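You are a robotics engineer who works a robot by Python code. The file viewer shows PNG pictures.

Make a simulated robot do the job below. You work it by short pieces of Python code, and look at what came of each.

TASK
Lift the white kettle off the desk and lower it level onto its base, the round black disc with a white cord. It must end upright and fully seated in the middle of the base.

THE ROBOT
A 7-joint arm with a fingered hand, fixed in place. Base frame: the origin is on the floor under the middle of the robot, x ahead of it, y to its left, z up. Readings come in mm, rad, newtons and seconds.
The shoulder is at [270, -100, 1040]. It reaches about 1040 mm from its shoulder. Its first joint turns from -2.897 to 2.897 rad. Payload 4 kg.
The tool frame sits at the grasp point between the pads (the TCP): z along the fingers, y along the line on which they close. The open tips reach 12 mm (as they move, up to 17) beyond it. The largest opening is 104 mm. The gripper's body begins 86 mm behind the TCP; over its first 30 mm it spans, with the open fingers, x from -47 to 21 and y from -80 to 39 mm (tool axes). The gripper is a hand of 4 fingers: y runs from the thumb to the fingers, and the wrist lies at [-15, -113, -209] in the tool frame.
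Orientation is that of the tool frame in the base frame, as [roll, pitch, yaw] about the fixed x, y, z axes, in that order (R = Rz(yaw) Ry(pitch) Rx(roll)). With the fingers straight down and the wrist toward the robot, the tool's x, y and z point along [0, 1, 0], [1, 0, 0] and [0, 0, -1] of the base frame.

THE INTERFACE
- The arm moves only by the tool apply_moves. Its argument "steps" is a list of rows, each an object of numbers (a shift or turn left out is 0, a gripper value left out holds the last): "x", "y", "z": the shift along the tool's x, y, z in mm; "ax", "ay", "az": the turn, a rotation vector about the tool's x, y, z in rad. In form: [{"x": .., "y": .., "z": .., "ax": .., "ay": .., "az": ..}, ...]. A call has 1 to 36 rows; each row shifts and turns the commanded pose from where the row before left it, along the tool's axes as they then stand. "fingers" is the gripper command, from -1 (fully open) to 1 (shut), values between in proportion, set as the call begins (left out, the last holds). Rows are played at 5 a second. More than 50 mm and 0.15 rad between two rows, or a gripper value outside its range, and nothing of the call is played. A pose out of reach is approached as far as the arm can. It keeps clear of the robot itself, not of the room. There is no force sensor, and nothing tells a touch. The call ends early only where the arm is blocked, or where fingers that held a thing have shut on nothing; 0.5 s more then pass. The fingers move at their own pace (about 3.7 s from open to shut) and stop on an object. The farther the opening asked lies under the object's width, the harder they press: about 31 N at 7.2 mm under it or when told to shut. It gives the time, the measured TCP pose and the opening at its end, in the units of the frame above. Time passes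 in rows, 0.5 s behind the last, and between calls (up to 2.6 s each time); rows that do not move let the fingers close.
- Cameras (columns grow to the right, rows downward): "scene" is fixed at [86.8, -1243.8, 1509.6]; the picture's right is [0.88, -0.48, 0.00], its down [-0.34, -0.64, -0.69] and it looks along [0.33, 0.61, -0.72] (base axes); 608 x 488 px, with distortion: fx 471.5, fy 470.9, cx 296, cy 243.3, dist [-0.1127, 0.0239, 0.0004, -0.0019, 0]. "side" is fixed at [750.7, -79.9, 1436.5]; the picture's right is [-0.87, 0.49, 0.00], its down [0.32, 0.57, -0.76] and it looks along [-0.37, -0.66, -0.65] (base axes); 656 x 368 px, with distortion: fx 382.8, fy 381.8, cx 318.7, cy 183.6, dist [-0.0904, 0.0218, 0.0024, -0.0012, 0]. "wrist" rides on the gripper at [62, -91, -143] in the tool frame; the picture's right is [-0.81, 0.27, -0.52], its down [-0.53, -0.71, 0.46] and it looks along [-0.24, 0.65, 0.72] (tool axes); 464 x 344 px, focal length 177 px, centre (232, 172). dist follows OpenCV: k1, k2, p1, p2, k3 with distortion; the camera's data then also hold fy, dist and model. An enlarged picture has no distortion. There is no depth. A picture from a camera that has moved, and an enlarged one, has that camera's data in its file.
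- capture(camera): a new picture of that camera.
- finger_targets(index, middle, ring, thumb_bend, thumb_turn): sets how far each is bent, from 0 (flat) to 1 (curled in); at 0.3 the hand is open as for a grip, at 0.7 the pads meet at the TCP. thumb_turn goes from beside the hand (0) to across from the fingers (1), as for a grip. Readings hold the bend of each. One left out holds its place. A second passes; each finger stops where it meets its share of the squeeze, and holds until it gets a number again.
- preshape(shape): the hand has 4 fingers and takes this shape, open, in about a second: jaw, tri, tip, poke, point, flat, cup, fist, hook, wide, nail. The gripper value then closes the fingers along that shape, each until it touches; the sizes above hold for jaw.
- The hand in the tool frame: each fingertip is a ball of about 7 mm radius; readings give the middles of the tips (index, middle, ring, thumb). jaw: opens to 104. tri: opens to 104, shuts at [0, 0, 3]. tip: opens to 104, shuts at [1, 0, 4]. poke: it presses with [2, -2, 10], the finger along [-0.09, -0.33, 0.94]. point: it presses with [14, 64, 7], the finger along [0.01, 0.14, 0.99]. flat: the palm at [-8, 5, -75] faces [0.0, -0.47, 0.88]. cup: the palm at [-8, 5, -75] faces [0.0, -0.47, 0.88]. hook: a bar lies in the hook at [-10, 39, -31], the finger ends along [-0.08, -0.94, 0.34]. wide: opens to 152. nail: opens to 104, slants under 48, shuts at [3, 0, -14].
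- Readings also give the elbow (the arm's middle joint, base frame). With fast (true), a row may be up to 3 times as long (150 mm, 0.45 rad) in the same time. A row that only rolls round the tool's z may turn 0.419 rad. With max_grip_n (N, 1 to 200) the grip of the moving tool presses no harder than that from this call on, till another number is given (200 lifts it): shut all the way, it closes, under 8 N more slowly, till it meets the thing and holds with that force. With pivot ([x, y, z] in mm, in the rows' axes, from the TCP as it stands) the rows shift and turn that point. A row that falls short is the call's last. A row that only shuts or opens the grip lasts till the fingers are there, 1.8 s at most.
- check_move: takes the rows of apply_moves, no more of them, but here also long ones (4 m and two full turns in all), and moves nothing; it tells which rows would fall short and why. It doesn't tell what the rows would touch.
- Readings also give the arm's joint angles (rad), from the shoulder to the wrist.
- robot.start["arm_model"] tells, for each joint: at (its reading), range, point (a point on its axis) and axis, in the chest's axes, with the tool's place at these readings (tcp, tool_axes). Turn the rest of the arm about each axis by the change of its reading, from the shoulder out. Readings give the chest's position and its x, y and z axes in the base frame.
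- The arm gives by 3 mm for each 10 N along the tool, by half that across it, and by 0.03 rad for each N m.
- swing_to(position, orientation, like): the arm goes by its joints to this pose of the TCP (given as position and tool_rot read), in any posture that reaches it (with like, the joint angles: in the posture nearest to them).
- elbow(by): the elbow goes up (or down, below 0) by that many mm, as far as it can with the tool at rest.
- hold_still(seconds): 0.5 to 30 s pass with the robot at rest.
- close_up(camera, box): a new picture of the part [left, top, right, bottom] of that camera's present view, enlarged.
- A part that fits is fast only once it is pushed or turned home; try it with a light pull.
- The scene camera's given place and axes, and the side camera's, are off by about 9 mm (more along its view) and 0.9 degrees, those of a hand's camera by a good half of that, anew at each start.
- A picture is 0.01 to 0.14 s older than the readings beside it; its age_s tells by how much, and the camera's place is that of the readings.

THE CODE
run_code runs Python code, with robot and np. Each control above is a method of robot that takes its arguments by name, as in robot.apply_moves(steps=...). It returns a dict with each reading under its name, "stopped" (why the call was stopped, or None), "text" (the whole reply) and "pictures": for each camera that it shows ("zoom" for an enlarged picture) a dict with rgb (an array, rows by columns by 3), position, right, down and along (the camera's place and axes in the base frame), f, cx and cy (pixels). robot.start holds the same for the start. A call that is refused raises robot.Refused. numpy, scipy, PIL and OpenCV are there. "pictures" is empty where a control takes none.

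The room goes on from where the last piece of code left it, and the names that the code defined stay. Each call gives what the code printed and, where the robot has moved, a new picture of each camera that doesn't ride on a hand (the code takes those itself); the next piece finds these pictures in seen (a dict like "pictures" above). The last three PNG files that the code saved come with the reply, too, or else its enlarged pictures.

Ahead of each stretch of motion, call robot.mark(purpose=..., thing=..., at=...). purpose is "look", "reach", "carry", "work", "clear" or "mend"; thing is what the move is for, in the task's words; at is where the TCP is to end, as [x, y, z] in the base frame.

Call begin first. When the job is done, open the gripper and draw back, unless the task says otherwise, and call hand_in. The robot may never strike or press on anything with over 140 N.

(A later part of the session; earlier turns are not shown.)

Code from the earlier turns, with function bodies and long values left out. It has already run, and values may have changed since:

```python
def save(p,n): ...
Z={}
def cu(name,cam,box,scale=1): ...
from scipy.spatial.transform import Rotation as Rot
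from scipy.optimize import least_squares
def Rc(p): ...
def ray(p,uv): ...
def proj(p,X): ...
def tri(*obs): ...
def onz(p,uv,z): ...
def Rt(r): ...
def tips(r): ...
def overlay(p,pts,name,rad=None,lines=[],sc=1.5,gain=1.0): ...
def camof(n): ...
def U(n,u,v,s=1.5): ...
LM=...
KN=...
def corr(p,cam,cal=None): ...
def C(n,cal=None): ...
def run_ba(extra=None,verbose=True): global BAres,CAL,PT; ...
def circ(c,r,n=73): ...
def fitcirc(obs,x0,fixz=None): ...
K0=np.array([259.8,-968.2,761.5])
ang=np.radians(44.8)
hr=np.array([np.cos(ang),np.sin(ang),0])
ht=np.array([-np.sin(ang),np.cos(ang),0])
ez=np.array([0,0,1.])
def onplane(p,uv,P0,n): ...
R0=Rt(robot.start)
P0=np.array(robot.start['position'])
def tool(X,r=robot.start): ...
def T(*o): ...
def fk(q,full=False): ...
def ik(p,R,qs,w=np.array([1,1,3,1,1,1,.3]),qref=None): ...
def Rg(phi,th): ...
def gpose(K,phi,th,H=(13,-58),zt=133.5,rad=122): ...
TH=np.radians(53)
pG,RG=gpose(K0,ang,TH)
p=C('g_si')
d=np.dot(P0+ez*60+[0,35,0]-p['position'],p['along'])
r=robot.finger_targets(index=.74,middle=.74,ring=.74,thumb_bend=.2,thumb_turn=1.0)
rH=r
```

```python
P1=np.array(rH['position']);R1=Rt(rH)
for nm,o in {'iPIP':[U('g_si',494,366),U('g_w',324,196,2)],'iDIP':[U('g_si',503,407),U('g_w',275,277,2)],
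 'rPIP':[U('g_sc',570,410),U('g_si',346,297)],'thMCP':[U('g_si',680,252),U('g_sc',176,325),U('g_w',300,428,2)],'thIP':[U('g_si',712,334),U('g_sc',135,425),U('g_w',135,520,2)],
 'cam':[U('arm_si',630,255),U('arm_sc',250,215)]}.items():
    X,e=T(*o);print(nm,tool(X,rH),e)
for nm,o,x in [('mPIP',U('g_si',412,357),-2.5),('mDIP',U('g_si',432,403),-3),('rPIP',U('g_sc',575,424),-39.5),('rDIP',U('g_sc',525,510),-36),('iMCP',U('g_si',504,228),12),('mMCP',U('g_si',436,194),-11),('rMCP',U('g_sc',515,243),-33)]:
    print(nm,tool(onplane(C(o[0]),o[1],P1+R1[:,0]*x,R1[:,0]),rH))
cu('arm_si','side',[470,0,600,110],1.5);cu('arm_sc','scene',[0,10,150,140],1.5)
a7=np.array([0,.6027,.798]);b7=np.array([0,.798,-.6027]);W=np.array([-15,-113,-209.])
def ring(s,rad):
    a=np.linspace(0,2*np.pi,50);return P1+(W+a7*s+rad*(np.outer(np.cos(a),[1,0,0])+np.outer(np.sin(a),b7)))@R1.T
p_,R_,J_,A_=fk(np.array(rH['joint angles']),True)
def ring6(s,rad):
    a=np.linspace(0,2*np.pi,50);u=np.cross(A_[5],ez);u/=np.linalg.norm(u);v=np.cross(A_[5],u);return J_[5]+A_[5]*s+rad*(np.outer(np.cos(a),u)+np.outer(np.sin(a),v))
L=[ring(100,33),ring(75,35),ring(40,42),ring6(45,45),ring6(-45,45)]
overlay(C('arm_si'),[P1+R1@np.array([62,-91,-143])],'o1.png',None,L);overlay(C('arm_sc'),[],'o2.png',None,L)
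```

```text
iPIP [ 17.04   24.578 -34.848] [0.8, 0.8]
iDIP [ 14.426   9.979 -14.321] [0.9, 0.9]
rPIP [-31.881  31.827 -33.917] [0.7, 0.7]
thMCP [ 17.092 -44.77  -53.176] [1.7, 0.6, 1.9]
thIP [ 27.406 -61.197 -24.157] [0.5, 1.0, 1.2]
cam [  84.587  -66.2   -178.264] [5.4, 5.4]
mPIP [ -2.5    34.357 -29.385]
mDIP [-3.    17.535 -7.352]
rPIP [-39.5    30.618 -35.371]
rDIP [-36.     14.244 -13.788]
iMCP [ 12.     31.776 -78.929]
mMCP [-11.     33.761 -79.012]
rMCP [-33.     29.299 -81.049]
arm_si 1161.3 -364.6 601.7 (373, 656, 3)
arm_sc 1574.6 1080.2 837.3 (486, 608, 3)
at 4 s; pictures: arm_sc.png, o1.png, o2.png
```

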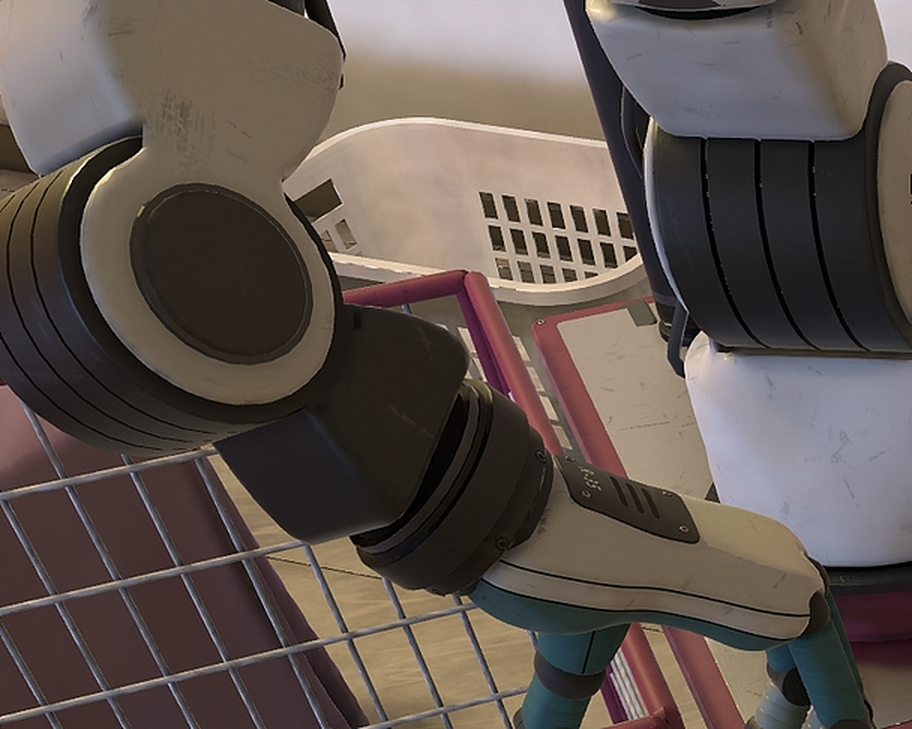

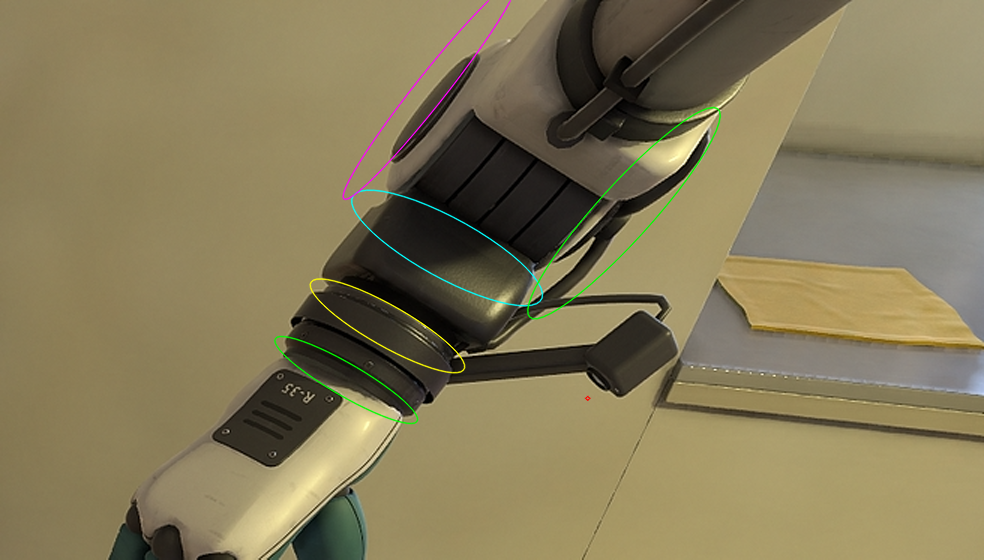

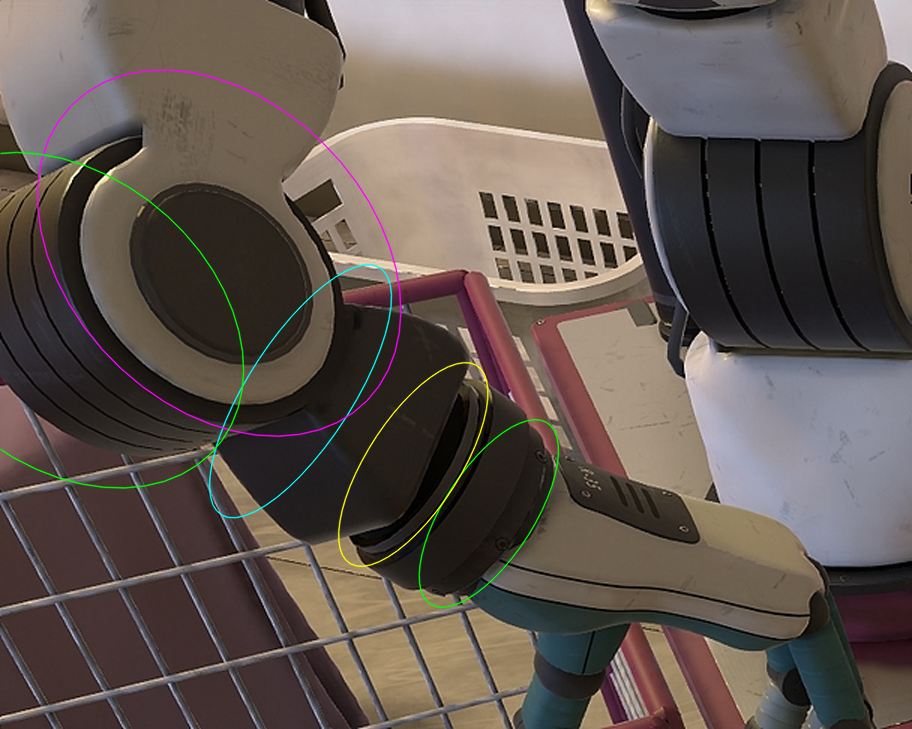

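```python
def seg(a,b,ra,rb=None,n=None):
    a=np.array(a,float);b=np.array(b,float);rb=ra if rb is None else rb
    n=n or max(2,int(np.linalg.norm(b-a)/4));s=np.linspace(0,1,n)[:,None]
    return np.c_[a+(b-a)*s,ra+(rb-ra)*s]
def chain(ps,rs): return np.vstack([seg(ps[i],ps[i+1],rs[i],rs[i+1]) for i in range(len(ps)-1)])
def ringpts(s,rad):
    a=np.linspace(0,2*np.pi,24);return np.c_[W+a7*s+(rad-3)*(np.outer(np.cos(a),[1,0,0])+np.outer(np.sin(a),b7)),3+0*a]
HAND={'index':chain([(12,27,-80),(9,25,-35),(7,10,-14.3),(4.8,-4.8,-3.7)],[9.5,9,8,7.5]),
'middle':chain([(-11,31,-78),(-10.5,34,-29.5),(-10,17,-9),(-10,-1.6,-3.4)],[9.5,9,8,7.5]),
'ring':chain([(-33,27,-80),(-31.5,31,-35),(-29,14,-14),(-26.7,-.9,-7)],[9.5,9,8,7.5]),
'thumb':chain([(5,-28,-88),(17,-45,-53),(27,-61,-24),(31,-69,-5)],[15,13,10.5,9]),
'palm':np.vstack([seg((x,-45,-119),(x,20,-82),20,13) for x in (-33,-22,-11,0,8)]),
'flange':np.vstack([ringpts(s,r_) for s,r_ in ((105,34),(90,36),(75,38),(65,48),(50,48),(35,48))]),
'wrist':np.array([[*W,60]]),'cam':np.vstack([[[68,-98,-158,28]],seg((68,-98,-158),(15,-65,-145),10)])}
def sd_rev(P,c,prof):
    # prof: list of (r,z) from bottom to top; distance to a solid of revolution
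    q=np.c_[np.linalg.norm(P[:,:2]-np.array(c)[:2],axis=1),P[:,2]]
    pr=np.array([(0,prof[0][1])]+list(prof)+[(0,prof[-1][1])],float);d=np.full(len(P),1e9)
    for a,b in zip(pr[:-1],pr[1:]):
        t=np.clip((q-a)@(b-a)/max((b-a)@(b-a),1e-9),0,1);d=np.minimum(d,np.linalg.norm(q-a-t[:,None]*(b-a),axis=1))
    pp=np.array(prof);ins=(q[:,1]>pp[0,1])&(q[:,1]<pp[-1,1])&(q[:,0]<np.interp(q[:,1],pp[:,1],pp[:,0]))
    return np.where(ins,-d,d)
def sd_sph(P,Sx): return (np.linalg.norm(P[:,None,:3]-Sx[None,:,:3],axis=2)-Sx[None,:,3]).min(1)
HP=[(59,937),(83,940),(105,937),(118,926),(124,906),(125,870),(123,834),(118,813),(96,802),(74,795)]
tin=T(U('k_si',105,190,1),U('k_sc',575,222,1))[0];print('tin',tin)
mh=onz(C('m_sc'),U('m_sc',573,300)[1],835);print('mug handle',mh)
OBS={'water':lambda P:sd_rev(P,(462.7,-860),[(33,761),(33,915),(17,955),(17,977)]),
'tea':lambda P:sd_rev(P,(597,-867),[(36,761),(36,905),(21,945),(21,967)]),
'mug':lambda P:np.minimum(sd_rev(P,(323,-653.6),[(42,761),(42,857)]),sd_rev(P,mh,[(14,780),(14,848)])),
'glass':lambda P:sd_rev(P,(194.6,-748),[(36,761),(39,853)]),
'tin':lambda P:sd_rev(P,tin,[(60,761),(60,tin[2]+5)]),
'desk':lambda P:P[:,2]-761.5,
'wall':lambda P:(P[:,:3]-np.array([903,-699,0]))@ht+15,
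'socket':lambda P:sd_rev(P,(842,-746),[(48,780),(48,960)])}
KOB={'body':lambda P:sd_rev(P,K0,[(78,761.5),(78,775),(61,955),(58,962)]),
'handle':lambda P:sd_sph(P,chain([K0*[1,1,0]+hr*a+ez*b for a,b in HP],[11]*len(HP)))}
def clear(p,R,obs,parts=HAND,q=None):
    out=[];ws={k:np.c_[p+v[:,:3]@R.T,v[:,3]] for k,v in parts.items()}
    if q is not None:
        J=fk(q,True)[2];ws['forearm']=seg(J[5],J[4],55,n=15);ws['elbow']=np.array([[*J[3],75]])
    for k,w_ in ws.items():
        for o,f in obs.items(): out.append((round(float((f(w_)-w_[:,3]).min()),1),k,o))
    return sorted(out)
for th in (42,45,48,51,54):
    p,R=gpose(K0,ang,np.radians(th),H=(3,-62),rad=124,zt=133.5)
    print(th,clear(p,R,OBS)[:4],clear(p,R,KOB)[:7])
```

```text
tin [  434.482 -1034.149   870.264]
mug handle [ 297.608 -709.577  835.   ]
42 [(2.0, 'flange', 'water'), (19.0, 'palm', 'water'), (24.1, 'cam', 'water'), (26.8, 'wrist', 'water')] [(0.9, 'palm', 'handle'), (1.8, 'middle', 'body'), (2.5, 'index', 'handle'), (5.6, 'ring', 'handle'), (5.7, 'ring', 'body'), (9.0, 'middle', 'handle'), (13.2, 'index', 'body')]
45 [(7.4, 'flange', 'water'), (22.8, 'palm', 'water'), (27.4, 'thumb', 'water'), (29.8, 'cam', 'water')] [(1.0, 'palm', 'handle'), (2.4, 'middle', 'body'), (2.5, 'index', 'handle'), (5.6, 'ring', 'handle'), (6.2, 'ring', 'body'), (9.0, 'middle', 'handle'), (13.6, 'thumb', 'handle')]
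48 [(12.3, 'flange', 'water'), (25.7, 'thumb', 'water'), (26.7, 'palm', 'water'), (35.5, 'cam', 'water')] [(1.0, 'palm', 'handle'), (2.4, 'index', 'handle'), (2.6, 'middle', 'body'), (5.6, 'ring', 'handle'), (6.4, 'ring', 'body'), (9.0, 'middle', 'handle'), (13.6, 'thumb', 'handle')]
51 [(16.7, 'flange', 'water'), (23.8, 'thumb', 'water'), (30.5, 'palm', 'water'), (41.1, 'cam', 'water')] [(1.1, 'palm', 'handle'), (2.4, 'index', 'handle'), (3.0, 'middle', 'body'), (5.6, 'ring', 'handle'), (6.6, 'ring', 'body'), (9.0, 'middle', 'handle'), (13.6, 'thumb', 'handle')]
54 [(21.2, 'flange', 'water'), (21.6, 'thumb', 'water'), (34.3, 'wrist', 'mug'), (34.4, 'palm', 'water')] [(1.1, 'palm', 'handle'), (2.3, 'index', 'handle'), (3.5, 'middle', 'body'), (5.6, 'ring', 'handle'), (6.9, 'ring', 'body'), (9.1, 'middle', 'handle'), (13.6, 'thumb', 'handle')]
at 4 s; pictures: none, as the robot has not moved
```

```python
HH=(3,-62);RAD=124;ZT=135
def ap(dt,dr,th,dz=0):
    p,R=gpose(K0,ang,np.radians(th),H=HH,rad=RAD+dr,zt=ZT+dz);return p+ht*dt,R
for dt in (100,85,70,60,50,40,30,20,10,5,0):
    best=[]
    for th in (32,36,40,44,48,52,56):
        for dr in range(-2,40,3):
            p,R=ap(dt,dr,th);a=clear(p,R,OBS)[0];b=clear(p,R,KOB,{k:HAND[k] for k in ('index','middle','ring','thumb')})[0]
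            best.append((min(a[0]/2.5,b[0]),th,dr,a,b))
    print(dt,max(best))
```

```text
100 (5.16, 32, 37, (12.9, 'flange', 'mug'), (13.1, 'thumb', 'handle'))
85 (10.24, 32, 37, (25.6, 'flange', 'mug'), (12.6, 'thumb', 'handle'))
70 (15.5, 32, 34, (39.0, 'flange', 'mug'), (15.5, 'thumb', 'handle'))
60 (11.9, 32, 25, (43.9, 'thumb', 'water'), (11.9, 'index', 'handle'))
50 (10.0, 32, 19, (33.5, 'flange', 'water'), (10.0, 'thumb', 'handle'))
40 (10.6, 36, 13, (30.9, 'flange', 'water'), (10.6, 'thumb', 'handle'))
30 (9.6, 48, 7, (28.4, 'wrist', 'mug'), (9.6, 'middle', 'body'))
20 (8.5, 48, 7, (25.6, 'thumb', 'water'), (8.5, 'index', 'handle'))
10 (5.6, 48, 4, (21.7, 'flange', 'water'), (5.6, 'index', 'handle'))
5 (4.0, 52, 1, (23.1, 'flange', 'water'), (4.0, 'middle', 'body'))
0 (2.1, 56, -2, (22.1, 'thumb', 'water'), (2.1, 'middle', 'body'))
at 4 s; pictures: none, as the robot has not moved
```

```python
def rows_from(poses,p,R):
    rows=[]
    for p2,R2 in poses:
        d=R.T@(p2-p);a=Rot.from_matrix(R.T@R2).as_rotvec()
        rows.append(dict(zip(('x','y','z','ax','ay','az'),map(float,np.r_[d,a]))));p,R=p2,R2
    return rows
def rowmax(rows):
    A=np.array([[r_[k] for k in ('x','y','z','ax','ay','az')] for r_ in rows]);return np.linalg.norm(A[:,:3],axis=1).max(),np.linalg.norm(A[:,3:],axis=1).max()
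def bez(ps,s):
    ps=[np.array(a,float) for a in ps]
    while len(ps)>1: ps=[a+(b-a)*s for a,b in zip(ps[:-1],ps[1:])]
    return ps[0]
def prof(n,a=3,b=3):
    v=np.ones(n)
    for i in range(a): v[i]*=(i+1)/(a+1)
    for i in range(b): v[-1-i]*=(i+1)/(b+1)
    return np.cumsum(v)/v.sum()
def slerp(Ra,Rb,s): return Ra@Rot.from_rotvec(Rot.from_matrix(Ra.T@Rb).as_rotvec()*s).as_matrix()
pP,RP=ap(80,36,33,15);print(pP,np.degrees(Rot.from_matrix(R1.T@RP).magnitude()))
poses=[(bez([P1,P1+(pP-P1)*.35+ez*30,pP+ht*70+hr*10+ez*65,pP],s),slerp(R1,RP,s)) for s in prof(24,2,4)]
q=np.array(rH['joint angles'])
for p,R in poses:
    q,e=ik(p,R,q,w=np.ones(7));print(p.round(0),q.round(2),round(e,1),clear(p,R,{**OBS,**KOB},q=q)[:2])
rows=rows_from(poses,P1,R1);print(rowmax(rows));print(robot.check_move(steps=rows)['text'])
```

```text
[ 306.791 -859.927  911.5  ] 171.25975318401393
[ 146. -487. 1001.] [ 2.09  0.29  0.01  2.01  0.54  1.24 -2.4 ] 0.0 [(224.2, 'ring', 'mug'), (229.4, 'middle', 'mug')]
[ 152. -500. 1001.] [ 2.04  0.3   0.02  1.98  0.47  1.22 -2.36] 0.0 [(213.0, 'ring', 'mug'), (218.6, 'middle', 'mug')]
[ 160. -520. 1000.] [ 1.96  0.32  0.04  1.93  0.37  1.2  -2.3 ] 0.0 [(196.6, 'ring', 'mug'), (202.6, 'middle', 'mug')]
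[ 168. -540.  999.] [ 1.89  0.35  0.05  1.87  0.26  1.19 -2.25] 0.0 [(180.9, 'ring', 'mug'), (187.2, 'middle', 'mug')]
[ 177. -561.  998.] [ 1.81  0.38  0.05  1.82  0.15  1.19 -2.2 ] 0.0 [(166.1, 'ring', 'mug'), (172.6, 'middle', 'mug')]
[ 185. -582.  996.] [ 1.73  0.42  0.05  1.77  0.03  1.19 -2.15] 0.0 [(152.5, 'ring', 'mug'), (158.9, 'middle', 'mug')]
[ 193. -604.  994.] [ 1.65  0.46  0.04  1.72 -0.08  1.21 -2.12] 0.0 [(140.0, 'ring', 'mug'), (146.2, 'middle', 'mug')]
[ 202. -625.  992.] [ 1.58  0.5   0.03  1.67 -0.19  1.23 -2.1 ] 0.0 [(128.8, 'ring', 'mug'), (134.7, 'middle', 'mug')]
[ 210. -646.  989.] [ 1.52  0.55  0.02  1.62 -0.3   1.24 -2.08] 0.0 [(118.5, 'ring', 'mug'), (124.2, 'middle', 'mug')]
[ 218. -668.  986.] [ 1.45  0.6   0.01  1.58 -0.4   1.26 -2.08] 0.0 [(109.1, 'ring', 'mug'), (115.2, 'middle', 'mug')]
[ 227. -688.  982.] [ 1.39  0.65 -0.01  1.54 -0.51  1.27 -2.08] 0.0 [(100.3, 'ring', 'mug'), (107.4, 'middle', 'mug')]
[ 235. -709.  978.] [ 1.34  0.7  -0.03  1.51 -0.61  1.28 -2.09] 0.0 [(91.9, 'ring', 'mug'), (100.6, 'middle', 'mug')]
[ 243. -729.  974.] [ 1.29  0.74 -0.05  1.49 -0.71  1.29 -2.1 ] 0.0 [(84.5, 'ring', 'mug'), (95.1, 'middle', 'mug')]
[ 251. -748.  969.] [ 1.24  0.79 -0.08  1.47 -0.81  1.28 -2.11] 0.0 [(79.2, 'ring', 'mug'), (91.4, 'middle', 'mug')]
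[ 258. -766.  963.] [ 1.2   0.83 -0.11  1.46 -0.91  1.27 -2.11] 0.0 [(75.1, 'ring', 'mug'), (81.3, 'palm', 'mug')]
[ 266. -783.  957.] [ 1.16  0.88 -0.14  1.46 -1.01  1.26 -2.12] 0.0 [(69.6, 'ring', 'mug'), (72.0, 'palm', 'mug')]
[ 273. -799.  951.] [ 1.13  0.92 -0.17  1.47 -1.12  1.23 -2.12] 0.0 [(64.2, 'ring', 'mug'), (65.0, 'palm', 'mug')]
[ 280. -814.  944.] [ 1.1   0.96 -0.21  1.48 -1.23  1.21 -2.11] 0.0 [(58.8, 'ring', 'mug'), (59.9, 'palm', 'mug')]
[ 287. -828.  937.] [ 1.07  1.   -0.25  1.49 -1.34  1.19 -2.09] 0.0 [(43.6, 'thumb', 'handle'), (52.4, 'ring', 'mug')]
[ 294. -840.  929.] [ 1.04  1.04 -0.29  1.51 -1.45  1.17 -2.06] 0.0 [(31.4, 'thumb', 'handle'), (45.4, 'ring', 'handle')]
[ 299. -849.  922.] [ 1.02  1.07 -0.32  1.53 -1.55  1.15 -2.03] 0.0 [(24.1, 'thumb', 'handle'), (36.1, 'index', 'handle')]
[ 303. -855.  917.] [ 1.01  1.1  -0.35  1.54 -1.63  1.14 -2.01] 0.0 [(20.1, 'thumb', 'handle'), (29.5, 'index', 'handle')]
[ 306. -858.  913.] [ 1.    1.11 -0.37  1.55 -1.68  1.14 -1.99] 0.0 [(19.0, 'thumb', 'handle'), (25.5, 'index', 'handle')]
[ 307. -860.  912.] [ 1.    1.12 -0.37  1.56 -1.7   1.14 -1.98] 0.0 [(19.0, 'thumb', 'handle'), (23.6, 'index', 'handle')]
(np.float64(23.136585120174132), np.float64(0.1423355509149475))
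every row is in reach
fingertips at the last pose, as now bent (base frame): [[312.0, -857.0, 917.0], [308.0, -857.0, 902.0], [309.0, -853.0, 885.0], [375.0, -869.0, 943.0]]
at 4 s; pictures: scene, side
```

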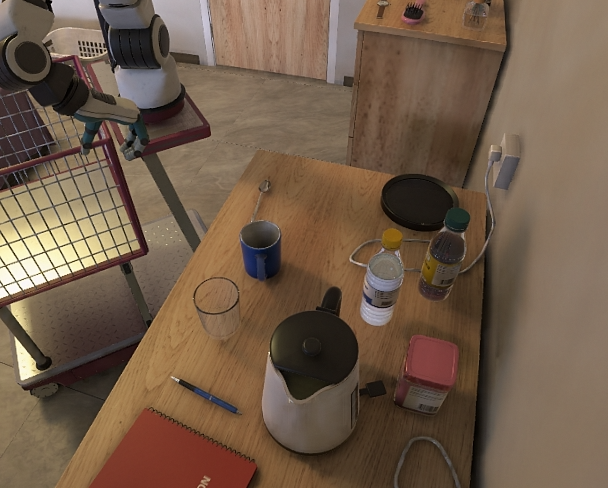

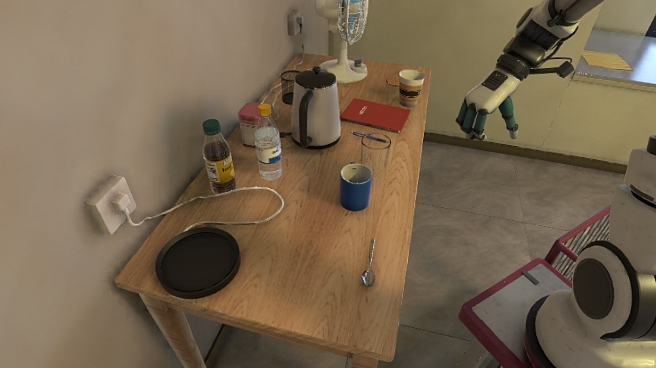

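```python
pG,RG=ap(0,0,52)
cmd=[np.array([144.3,-480.4,1000.3]),R1]
def go(poses,**kw):
    global cmd,r
    rows=rows_from(poses,*cmd);r=robot.apply_moves(steps=rows,**kw);cmd=list(poses[-1]);print(r['text'])
    print('off',np.array(r['position'])-cmd[0],Rot.from_matrix(Rt(r)@cmd[1].T).as_rotvec());return r
robot.mark(purpose='reach',thing='white kettle',at=[round(float(a)) for a in pG])
r=go(poses);rP=r
w=robot.capture(camera='wrist')['pictures']['wrist'];Z['pre_w']=w
cu('pre_sc','scene',[265,235,385,335],1.5);cu('pre_si','side',[265,70,385,170],1.5)
overlay(C('pre_w'),tips(r),'pre_w.png',7,[np.array([K0*[1,1,0]+hr*a+ez*b for a,b in HP]),circ(K0,78),circ(K0+ez*195,60)],sc=2.5)
```

```text
t: 8.9
position: [306.7, -860.1, 913.0]
tool_rot: [1.74, -1.567, -0.381]
opening: 50.5
shape: fingers
bend: [0.74, 0.74, 0.74, 0.21, 0.98]
fingertips: [[4.8, -1.8, -2.1], [-9.9, -1.6, -3.4], [-26.7, -0.9, -7.0], [0.7, -68.7, -1.4]]
joint angles: [1.012, 1.103, -0.356, 1.573, -1.724, 1.152, -1.979]
elbow: [469.2, -441.3, 1198.6]
joints allow a turn about the tool's z of: [2.793, -3.142]
chest position: [271.4, -3.8, 1039.5]
chest axes: [[1.0, 0.0, -0.0015], [0.0, 1.0, 0.0025], [0.0015, -0.0025, 1.0]]
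off [-0.091 -0.173  1.5  ] [0.001 0.004 0.001]
pre_sc 2269.7 162.4 40.3 (486, 608, 3)
pre_si 1401.2 304.2 422.8 (373, 656, 3)
at 9 s; pictures: scene, side, pre_sc.png, pre_si.png, pre_w.png
```

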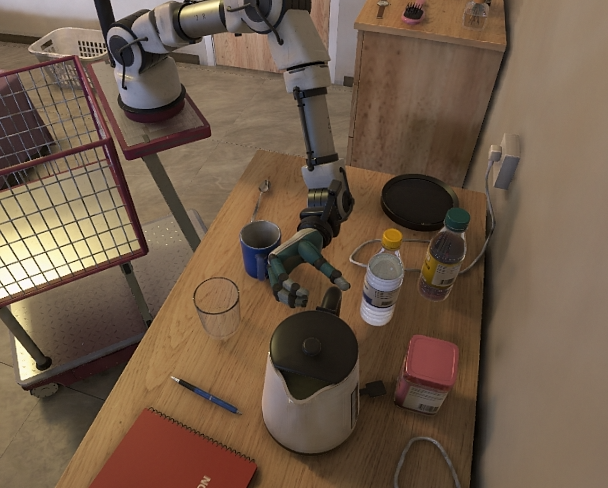

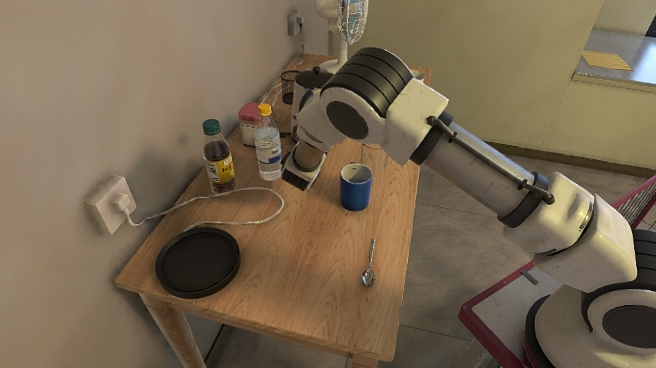

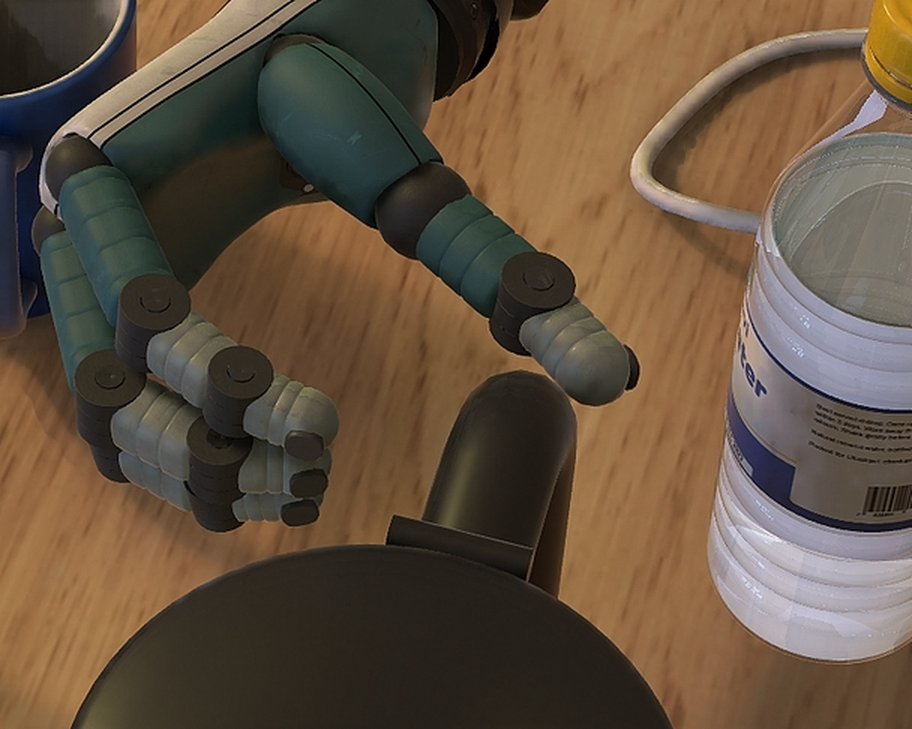

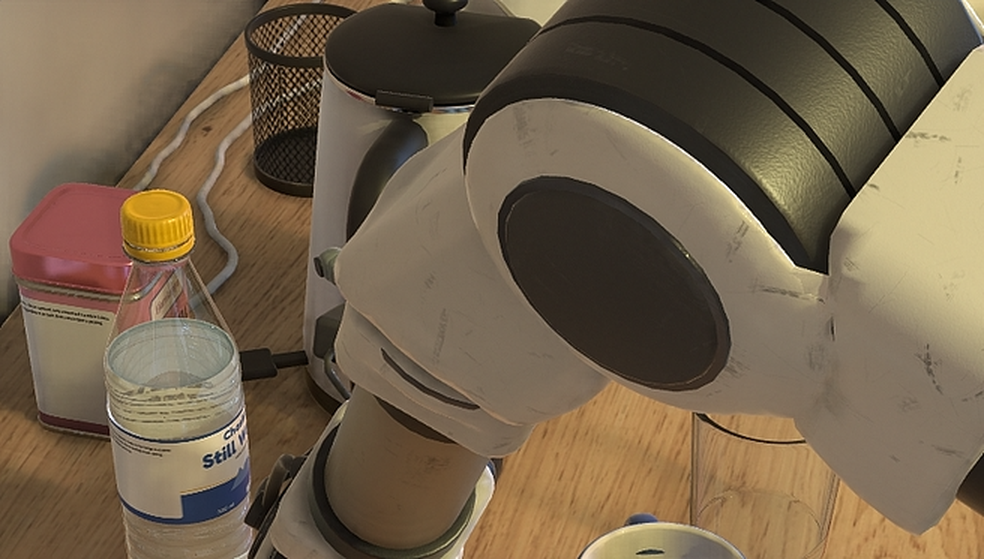

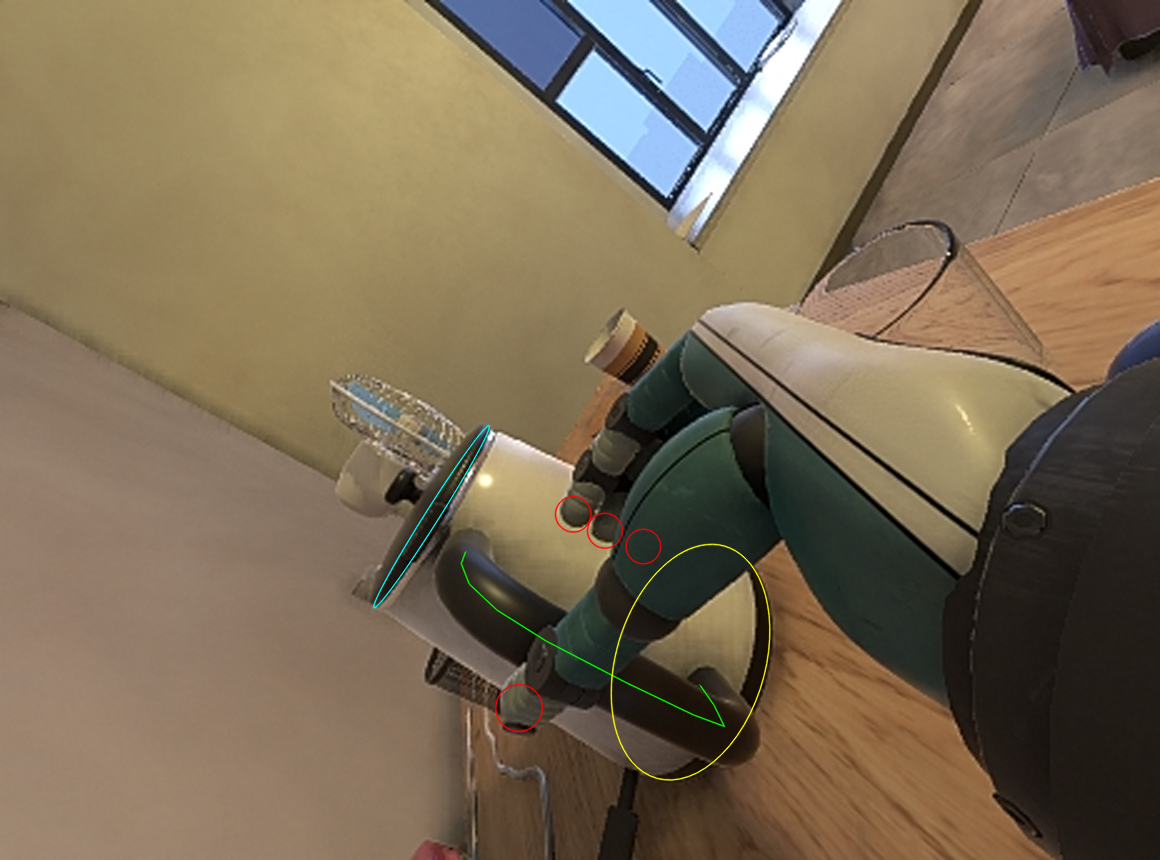

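```python
cu('pre2_w','wrist',[135,160,320,320]);overlay(C('pre2_w'),[],'pre2_w.png',sc=3,gain=1.5)
overlay(C('pre_sc'),tips(r),'o1.png',7,[np.array([K0*[1,1,0]+hr*a+ez*b for a,b in HP]),circ(K0+ez*195,60)])
print((proj(C('pre2_w'),tips(r))+.5)*3, (proj(C('pre_sc'),tips(r))+.5)*1.5)
print((proj(C('pre2_w'),np.array([PT[k] for k in ('hingeL','hingeR','knob')]))+.5)*3)
```

```text
pre2_w 380.6 241.7 25.8 (344, 464, 3)
[[705.932 293.159]
 [787.728 335.582]
 [886.958 376.302]
 [566.111 792.978]] [[316.402 422.498]
 [312.434 459.05 ]
 [303.295 492.418]
 [610.027 370.319]]
[[355.069 263.687]
 [268.769 402.936]
 [247.325 216.4  ]]
at 9 s; pictures: pre2_w.png, o1.png
```

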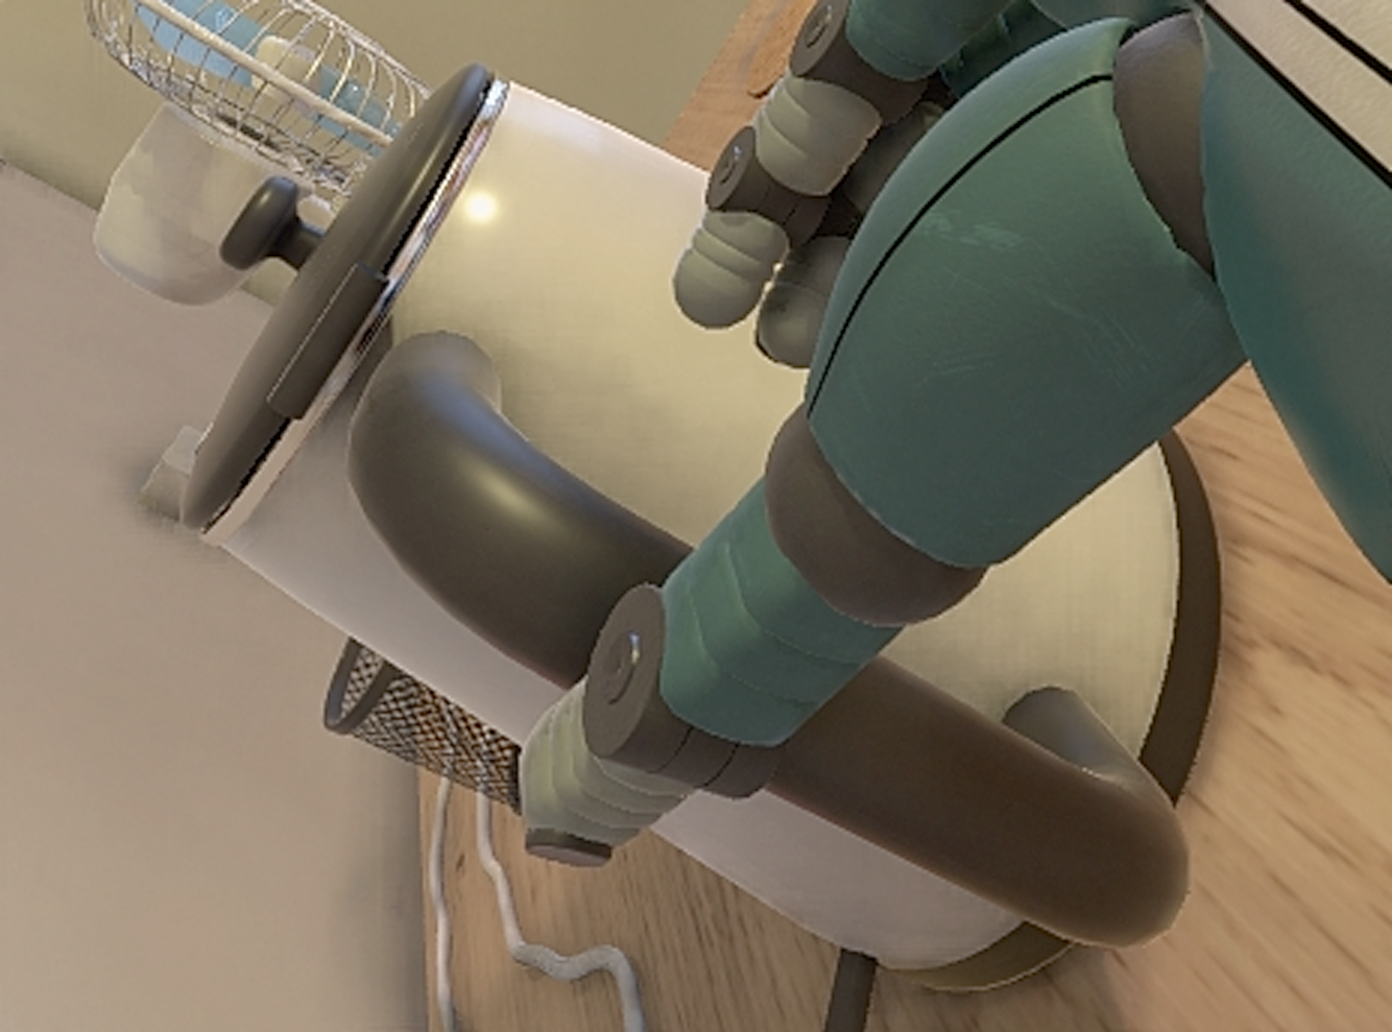

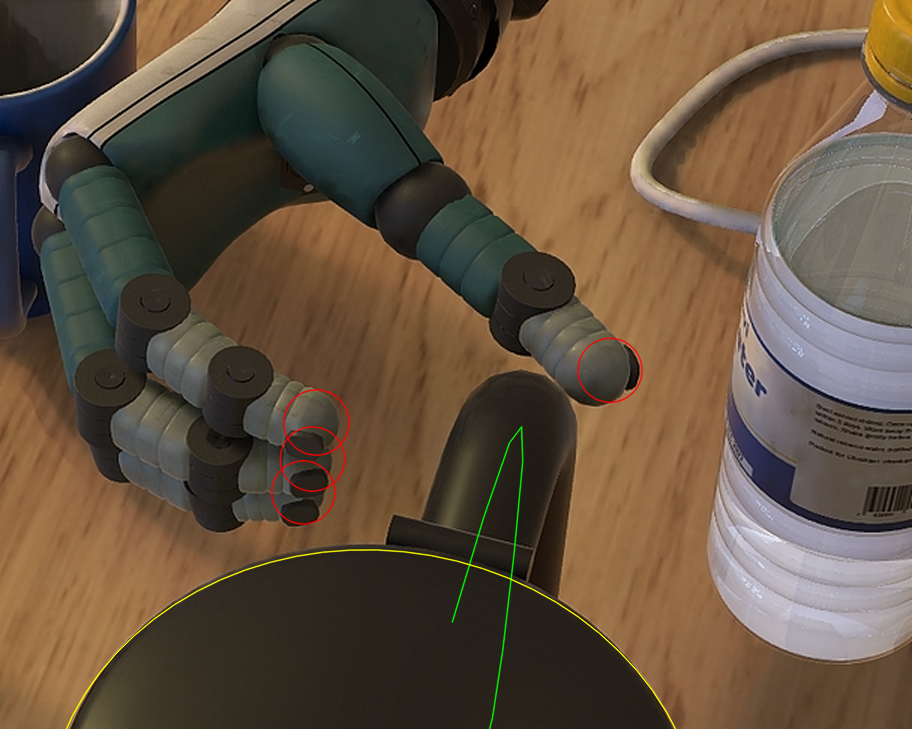

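```python
TP=tips(rP)
KN+=[(TP[0],U('pre_sc',306,419)),(TP[3],U('pre_sc',595,369)),(TP[0],U('pre2_w',716,285,3)),(TP[1],U('pre2_w',797,325,3)),(TP[3],U('pre2_w',582,783,3))]
TH1=tips(rH)
KN+=[(TH1[3],U('g_sc',131,485)),(TH1[3],U('g_si',722,388)),(TH1[0],U('g_sc',416,472)),(TH1[2],U('g_sc',461,530)),(TH1[0],U('g_w',265,348,2))]
LM['hingeL'].append(U('pre2_w',367,270,3));LM['hingeR'].append(U('pre2_w',278,409,3));LM['knob'].append(U('pre2_w',250,218,3))
run_ba()
KB={'k_sc':[(180,390),(220,432),(275,448),(330,438),(370,403)],'k_si':[(236,290),(260,311),(320,322),(365,312),(392,291)],'pre2_w':[U('pre2_w',*a,3)[1] for a in [(1200,490),(1221,600),(1205,730),(1040,965),(960,992)]]}
print('kettle bottom',fitcirc(KB,[250,-978,761,80]))
BB={'b_sc':[(64,262),(85,322),(140,375),(220,415),(320,432),(400,425)],'b_si':[(200,321),(280,343),(370,327),(440,285),(485,228),(498,190)]}
BI={'b_sc':[(97,205),(130,155),(180,129),(260,116),(350,128),(430,163),(480,207),(503,260)],'b_si':[(172,212),(188,161),(240,107),(300,79),(355,71),(420,85),(460,118),(473,150)]}
print('base',fitcirc(BB,[730,-650,780,90]),fitcirc(BI,[730,-650,780,90]))
```

```text
23.317466706220795 {'scene': array([ 1.995,  2.624,  4.653, -0.01 , -0.007, -0.008]), 'side': array([-0.368,  0.79 , -7.25 , -0.004,  0.001, -0.001]), 'wrist': array([-0.965, -0.962, -0.564, -0.004, -0.001, -0.003])}
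corner1 [ 485.602 -277.624  759.943] [0.1, 0.0, 0.1] [1.3 1.  1.2]
corner2 [ 905.597 -697.72   759.77 ] [0.2, 0.7, 0.7] [1.6 2.  1.4]
spoon_end [ 357.643 -523.568  762.181] [0.7, 0.8, 1.1] [0.8 0.8 1. ]
spoon_neck [ 415.836 -452.551  772.751] [0.5, 0.2, 0.6] [0.9 0.8 1. ]
spoon_tip [ 446.141 -418.07   770.568] [0.2, 0.8, 0.8] [1.  0.9 1.1]
sockTF [ 871.049 -714.308  956.79 ] [0.1, 0.1, 0.1] [1.4 1.9 1.3]
sockTN [ 812.33  -771.521  956.942] [0.5, 0.6, 0.2] [1.3 1.8 1.2]
sockBN [ 812.009 -772.377  873.406] [0.3, 0.4, 0.2] [1.3 1.8 1.3]
sockBF [ 871.529 -714.45   872.794] [0.5, 0.5] [1.5 1.9 1.4]
pen_tip [  75.948 -810.218  764.379] [0.2, 0.3, 0.2] [0.9 0.9 0.8]
pen_end [ 157.533 -926.609  764.217] [0.1, 0.2, 0.3] [1.  1.1 0.9]
pen_ring [ 123.947 -878.442  766.015] [0.9, 0.9] [1.  1.1 1. ]
N1 [  67.542 -992.837  770.701] [0.1, 0.1] [1.2 1.1 1. ]
N2 [   74.424 -1001.701   771.029] [0.0, 0.0] [1.3 1.2 1.1]
nb1 [  19.252 -848.537  770.948] [0.2, 0.2] [1.1 1.  0.9]
nb2 [  144.235 -1014.286   771.304] [0.4, 0.4] [1.2 1.2 1. ]
glass [ 194.823 -748.547  850.102] [0.6, 0.1, 0.6] [0.6 0.8 0.7]
mug [ 323.46  -653.697  853.881] [0.1, 0.1] [0.7 0.9 0.8]
ycap [ 464.335 -860.177  974.898] [0.2, 0.2] [0.9 1.3 0.8]
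gcap [ 599.091 -866.859  965.166] [0.0, 0.0] [1.1 1.6 1. ]
knob [ 251.772 -978.787  982.753] [0.2, 0.4, 0.4] [1.1 1.2 0.6]
hingeL [ 294.814 -915.708  959.508] [0.3, 0.4, 0.5] [0.9 1.1 0.6]
hingeR [ 315.524 -934.854  959.151] [0.2, 0.4, 0.2] [0.9 1.2 0.6]
f_sc [ 0.349 -0.78 ]
f_sc [ 0.766 -0.277]
f_si [0.165 0.003]
f_si [-0.268  0.635]
f_si [ 1.054 -0.632]
f_si [-0.348 -1.124]
a_w [ 0.899 -1.019]
a_w [ 0.513 -0.888]
pre_sc [ 0.956 -0.097]
pre_sc [ 1.912 -0.441]
pre2_w [-0.609  0.28 ]
pre2_w [-0.523  0.703]
pre2_w [-1.023  0.152]
g_sc [-0.334  0.358]
g_si [-1.822 -1.261]
g_sc [0.332 0.828]
g_sc [-0.012 -0.638]
g_w [0.985 0.644]
kettle bottom (array([ 261.112, -968.884,  760.842,   78.612]), np.float64(0.9482926451612457))
base (array([ 729.282, -653.1  ,  761.957,   90.593]), np.float64(0.6979536808164539)) (array([ 729.835, -651.937,  775.785,   79.078]), np.float64(0.7766175116339156))
at 9 s; pictures: none, as the robot has not moved
```

```python
K0=np.array([261.1,-968.9,760.0])
SIL=[U('pre2_w',*a,3) for a in [(349,450),(365,512),(410,578),(480,635),(570,681),(503,415),(560,465),(620,505),(685,543),(885,659),(950,694),(1010,728),(1070,765),(775,793),(860,838),(960,889),(1060,933),(1125,948),(1175,920),(1188,860),(1165,795),(1110,728),(375,375)]]
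SIL+=[U('h2_si',*a,2) for a in [(640,88),(600,135),(572,200),(560,290),(562,400),(566,520),(570,620),(590,678),(630,694),(668,675),(700,160),(670,210),(657,280),(653,400),(654,520),(655,600)]]
SIL+=[U('h2_sc',*a) for a in [(310,420),(350,300),(390,180),(440,125),(522,98),(590,120),(635,175),(646,240),(632,420),(610,590),(600,340),(565,460)]]
SIL+=[U('h2_w',*a) for a in [(320,170),(330,235),(343,285),(420,288)]]
from scipy.interpolate import CubicSpline
rays=[ray(C(n),uv) for n,uv in SIL]
HP0=np.array(HP,float)-[0,1.5]
def hcurve(x):
    a=x[0];h=np.array([np.cos(a),np.sin(a),0]);P=x[3:].reshape(-1,2)
    t=np.r_[0,np.cumsum(np.linalg.norm(np.diff(HP0,axis=0),axis=1))];cs=CubicSpline(t,P);tt=np.linspace(0,t[-1],250);c=cs(tt)
    return K0*[1,1,0]+np.outer(c[:,0],h)+np.outer(c[:,1],ez),h
def hres(x):
    c,h=hcurve(x);t=np.cross(ez,h);M=np.eye(3)+(x[2]/x[1]-1)*np.outer(t,t);out=[]
    for o,d in rays:
        d2=M@d;d2/=np.linalg.norm(d2);out.append(np.linalg.norm(np.cross((c-o)@M,d2),axis=1).min()-x[2])
    D=x[3:].reshape(-1,2)-HP0
    return np.r_[np.array(out)/.4,D.ravel()/8,np.diff(D,axis=0).ravel()/3,(x[2]-10)/3]
s=least_squares(hres,np.r_[ang,11.5,10,HP0.ravel()]);print(np.degrees(s.x[0]),s.x[1:3],s.x[3:].reshape(-1,2).round(1).tolist(),(s.fun[:len(rays)]*.4).round(1))
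print(np.sqrt(np.diag(np.linalg.inv(s.jac.T@s.jac))).round(2));hx=s.x
```

```text
46.311577227833226 [14.222  0.388] [[61.3, 945.0], [85.2, 947.6], [109.2, 940.6], [126.1, 932.2], [128.2, 905.7], [128.5, 865.4], [127.6, 826.4], [123.9, 800.4], [88.8, 797.7], [67.7, 791.2]] [-0.1 -0.  -0.1  0.   0.1 -0.  -0.1  0.1  0.2 -0.1 -0.1 -0.  -0.1  0.  -0.   0.1  0.  -0.1  0.5 -0.3 -0.1  0.   0.1 -0.1 -0.  -0.   0.   0.1  0.1
  0.  -0.   0.  -0.1  0.   0.  -0.1  0.  -0.1 -0.1 -0.1 -0.1 -0.1 -0.1  0.2 -0.2  0.  -0.   0.   0.   0.  -0.1 -0.1  0.2  0.2  0.1]
[0.02 4.02 0.15 2.16 1.74 0.51 0.47 0.53 0.45 0.41 0.37 0.49 0.33 0.64 0.51 1.7  1.38 0.74 0.79 0.89 1.2  2.43 2.96]
at 9 s; pictures: none, as the robot has not moved
```

```python
for b in (7,8,9,10,11,12):
    s=least_squares(lambda y:hres(np.r_[y[:2],b,y[2:]]),np.r_[ang,11.5,HP0.ravel()])
    print(b,round(s.cost,1),np.degrees(s.x[0]).round(2),s.x[1].round(2),s.x[2:].reshape(-1,2).round(1).tolist(),np.abs(s.fun[:len(rays)]*.4).max().round(1))
for nm,o in {'thMCP':[U('pre_sc',425,210),U('pre2_w',875,520,3)],'thIPtop':[U('pre_sc',538,279),U('pre2_w',624,670,3)],'iPIP':[U('pre_sc',154,301),U('pre2_w',817,25,3)],'iDIP':[U('pre_sc',241,372),U('pre2_w',728,166,3)]}.items():
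    X,e=T(*o);print(nm,tool(X,rP),e)
print('mPIP',tool(onz(C('pre_sc'),U('pre_sc',111,377)[1],913-2.5),rP),'iMCP',tool(onz(C('pre_sc'),U('pre_sc',82,178)[1],913+12),rP))
for uv in [(190,290),(225,250),(280,210),(330,203)]: print(tool(onz(C('pre_sc'),U('pre_sc',*uv)[1],913-43),rP))
```

```text
7 244.0 45.05 11.61 [[62.0, 936.7], [85.6, 942.2], [107.2, 936.6], [120.8, 927.9], [122.2, 905.6], [125.8, 869.3], [127.6, 833.9], [124.7, 811.6], [105.4, 800.8], [79.6, 794.0]] 6.1
8 292.9 45.0 11.58 [[59.6, 935.8], [82.8, 941.4], [104.2, 937.7], [118.9, 929.1], [121.6, 909.0], [124.5, 872.2], [127.4, 836.2], [124.4, 812.8], [107.2, 802.4], [79.5, 793.6]] 6.9
9 341.9 44.9 11.53 [[58.3, 935.5], [81.9, 940.4], [104.1, 937.5], [118.7, 927.8], [120.5, 906.4], [124.1, 868.0], [126.4, 830.8], [120.8, 809.3], [98.0, 800.9], [74.4, 787.4]] 7.5
10 414.7 44.93 11.41 [[59.8, 935.6], [83.7, 939.8], [105.4, 937.2], [119.5, 925.0], [120.7, 902.9], [125.0, 866.1], [126.3, 829.4], [120.4, 810.1], [96.7, 800.6], [74.2, 787.8]] 8.4
11 514.4 44.87 11.38 [[60.7, 934.8], [84.4, 939.1], [106.7, 936.0], [119.1, 923.9], [120.0, 903.1], [124.3, 866.1], [125.9, 830.9], [120.3, 811.3], [98.9, 801.7], [75.1, 789.2]] 9.1
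12 647.4 44.82 11.27 [[59.4, 935.4], [83.7, 938.1], [106.8, 935.7], [118.6, 923.1], [119.7, 904.0], [123.7, 867.7], [125.7, 832.4], [120.2, 812.6], [100.3, 802.4], [76.1, 790.2]] 10.0
thMCP [  1.885 -45.41  -53.531] [1.1, 1.1]
thIPtop [  8.529 -60.474 -22.862] [0.1, 0.1]
iPIP [ 15.631  24.673 -34.207] [0.4, 0.4]
iDIP [ 12.931  11.146 -12.37 ] [0.3, 0.3]
mPIP [ -2.652  35.484 -30.091] iMCP [ 11.838  30.362 -75.733]
[-43.067   4.063 -81.193]
[-43.031  -7.355 -90.966]
[-42.975 -23.733 -99.624]
[-42.928 -36.179 -98.484]
at 9 s; pictures: none, as the robot has not moved
```

```python
for b in (7,8,9,10,11):
    s=least_squares(lambda y:hres(np.r_[y[:2],b,y[2:]]),np.r_[ang,11.5,HP0.ravel()],loss='cauchy',f_scale=2)
    f_=s.fun[:len(rays)]*.4
    print(b,round(s.cost,1),np.degrees(s.x[0]).round(2),s.x[1].round(2),s.x[2:].reshape(-1,2).round(1).tolist(),[(SIL[i][0],i,f_[i].round(1)) for i in np.where(np.abs(f_)>.9)[0]])
```

```text
7 49.5 45.13 11.55 [[62.1, 936.4], [85.5, 942.8], [106.9, 937.8], [120.7, 928.3], [124.6, 906.1], [127.8, 868.7], [127.6, 831.1], [124.3, 810.7], [101.0, 799.0], [78.8, 791.1]] [('pre2_w', np.int64(12), np.float64(-6.6)), ('h2_si', np.int64(31), np.float64(0.9)), ('h2_si', np.int64(33), np.float64(1.9)), ('h2_sc', np.int64(49), np.float64(-2.1)), ('h2_sc', np.int64(50), np.float64(-3.6)), ('h2_w', np.int64(54), np.float64(4.1))]
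8 50.3 45.05 11.56 [[62.0, 935.9], [85.3, 941.9], [106.8, 937.5], [119.7, 928.0], [123.9, 906.2], [127.1, 869.2], [127.1, 832.1], [123.8, 811.5], [101.7, 799.8], [79.5, 792.4]] [('pre2_w', np.int64(12), np.float64(-7.3)), ('h2_si', np.int64(33), np.float64(1.9)), ('h2_si', np.int64(38), np.float64(-1.7)), ('h2_sc', np.int64(49), np.float64(-2.4)), ('h2_sc', np.int64(50), np.float64(-4.1)), ('h2_w', np.int64(54), np.float64(2.9))]
9 48.4 44.99 11.58 [[61.6, 935.5], [85.0, 941.0], [106.4, 937.2], [119.2, 927.2], [123.3, 906.1], [126.5, 869.2], [126.4, 831.8], [122.4, 811.1], [98.6, 799.6], [76.5, 792.2]] [('pre2_w', np.int64(12), np.float64(-7.9)), ('h2_si', np.int64(33), np.float64(1.7)), ('h2_si', np.int64(38), np.float64(-3.7)), ('h2_sc', np.int64(49), np.float64(-2.8)), ('h2_sc', np.int64(50), np.float64(-4.7)), ('h2_w', np.int64(51), np.float64(-0.9)), ('h2_w', np.int64(54), np.float64(1.0))]
10 48.6 44.95 11.59 [[59.7, 935.1], [83.5, 939.9], [105.3, 937.2], [118.5, 926.5], [123.1, 905.3], [126.0, 868.6], [125.8, 832.0], [121.4, 811.3], [98.0, 800.2], [76.7, 791.7]] [('pre2_w', np.int64(12), np.float64(-8.6)), ('h2_si', np.int64(33), np.float64(1.2)), ('h2_si', np.int64(38), np.float64(-4.5)), ('h2_sc', np.int64(49), np.float64(-3.2)), ('h2_sc', np.int64(50), np.float64(-5.2)), ('h2_w', np.int64(51), np.float64(-1.1))]
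11 51.7 44.88 11.56 [[59.2, 934.3], [82.9, 938.9], [104.8, 936.8], [117.7, 926.2], [122.6, 905.3], [125.4, 868.9], [125.4, 832.6], [120.8, 812.0], [99.6, 801.3], [78.7, 791.3]] [('pre2_w', np.int64(12), np.float64(-9.4)), ('h2_si', np.int64(38), np.float64(-4.7)), ('h2_sc', np.int64(49), np.float64(-3.5)), ('h2_sc', np.int64(50), np.float64(-5.8)), ('h2_w', np.int64(51), np.float64(-1.1)), ('h2_w', np.int64(53), np.float64(-3.0))]
at 9 s; pictures: none, as the robot has not moved
```

```python
ang=np.radians(45.0);hr=np.array([np.cos(ang),np.sin(ang),0]);ht=np.cross(ez,hr)
HP=[[61,935.3],[84.5,940.5],[106,937.2],[119,927],[123.2,906],[126.3,869],[126.2,832],[122,811],[98.3,800],[76.5,792]]
def hsph():
    c=chain([K0*[1,1,0]+hr*a+ez*b for a,b in HP],[9.5]*len(HP));return np.vstack([c+np.r_[ht*s,0] for s in (-2,0,2)])
HS=hsph()
KOB={'body':lambda P:sd_rev(P,K0,[(78.5,760),(78,773),(61,953),(58,961)]),'handle':lambda P:sd_sph(P,HS)}
OBS['water']=lambda P:sd_rev(P,(464.3,-860.2),[(33,760),(33,914),(17,954),(17,976)])
OBS['tea']=lambda P:sd_rev(P,(599,-867),[(36,760),(36,905),(21,945),(21,966)])
OBS['desk']=lambda P:P[:,2]-760
HAND['thumb']=chain([(5,-28,-88),(2,-45,-53.5),(0,-60.5,-22.5),(.7,-68.7,-1.4)],[15,13,10.5,9])
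HAND['index']=chain([(12,27,-80),(9,25,-34.5),(7,11,-12.5),(4.8,-1.8,-2.1)],[9.5,9,8,7.5])
RAD=125.5;ZT=135
from scipy.interpolate import PchipInterpolator
pa,_=ap(0,0,33);d_=cmd[0]-pa;st=[d_@ht,d_@hr,33,d_[2]];print(st)
wp=np.array([st,[60,24,35,5],[45,15,38,1],[30,8.5,43,0],[15,4,48,0],[0,0,51,0]])
ip=PchipInterpolator(1-wp[:,0]/wp[0,0],wp)
poses=[ap(*ip(s)) for s in prof(11,2,3)]
for p,R in poses: print(p.round(0),clear(p,R,OBS)[:1],clear(p,R,KOB)[:3])
```

```text
[np.float64(81.03124497531141), np.float64(34.22766659143939), 33, np.float64(16.5)]
[ 308. -863.  909.] [(35.3, 'flange', 'mug')] [(8.9, 'thumb', 'handle'), (23.5, 'index', 'handle'), (24.7, 'middle', 'handle')]
[ 311. -870.  905.] [(37.1, 'flange', 'mug')] [(10.1, 'thumb', 'handle'), (18.2, 'index', 'handle'), (19.4, 'middle', 'handle')]
[ 316. -880.  901.] [(41.3, 'flange', 'mug')] [(11.9, 'thumb', 'handle'), (12.0, 'index', 'handle'), (12.9, 'middle', 'handle')]
[ 320. -891.  898.] [(39.5, 'thumb', 'water')] [(9.5, 'index', 'handle'), (10.2, 'middle', 'handle'), (10.5, 'ring', 'handle')]
[ 325. -902.  896.] [(37.0, 'thumb', 'water')] [(10.6, 'ring', 'handle'), (11.0, 'index', 'handle'), (11.3, 'middle', 'handle')]
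[ 333. -912.  895.] [(33.2, 'thumb', 'water')] [(11.3, 'middle', 'body'), (12.7, 'index', 'handle'), (12.7, 'ring', 'handle')]
[ 341. -921.  895.] [(29.3, 'thumb', 'water')] [(9.3, 'middle', 'body'), (11.4, 'index', 'handle'), (13.1, 'ring', 'body')]
[ 349. -929.  895.] [(25.9, 'thumb', 'water')] [(7.6, 'index', 'handle'), (8.0, 'middle', 'body'), (11.9, 'ring', 'body')]
[ 354. -935.  895.] [(22.3, 'flange', 'water')] [(4.4, 'index', 'handle'), (6.2, 'middle', 'body'), (8.1, 'palm', 'handle')]
[ 358. -939.  895.] [(19.0, 'flange', 'water')] [(2.3, 'index', 'handle'), (3.2, 'palm', 'handle'), (5.1, 'middle', 'body')]
[ 359. -942.  895.] [(17.2, 'flange', 'water')] [(0.7, 'palm', 'handle'), (1.3, 'index', 'handle'), (4.6, 'middle', 'body')]
at 9 s; pictures: none, as the robot has not moved
```

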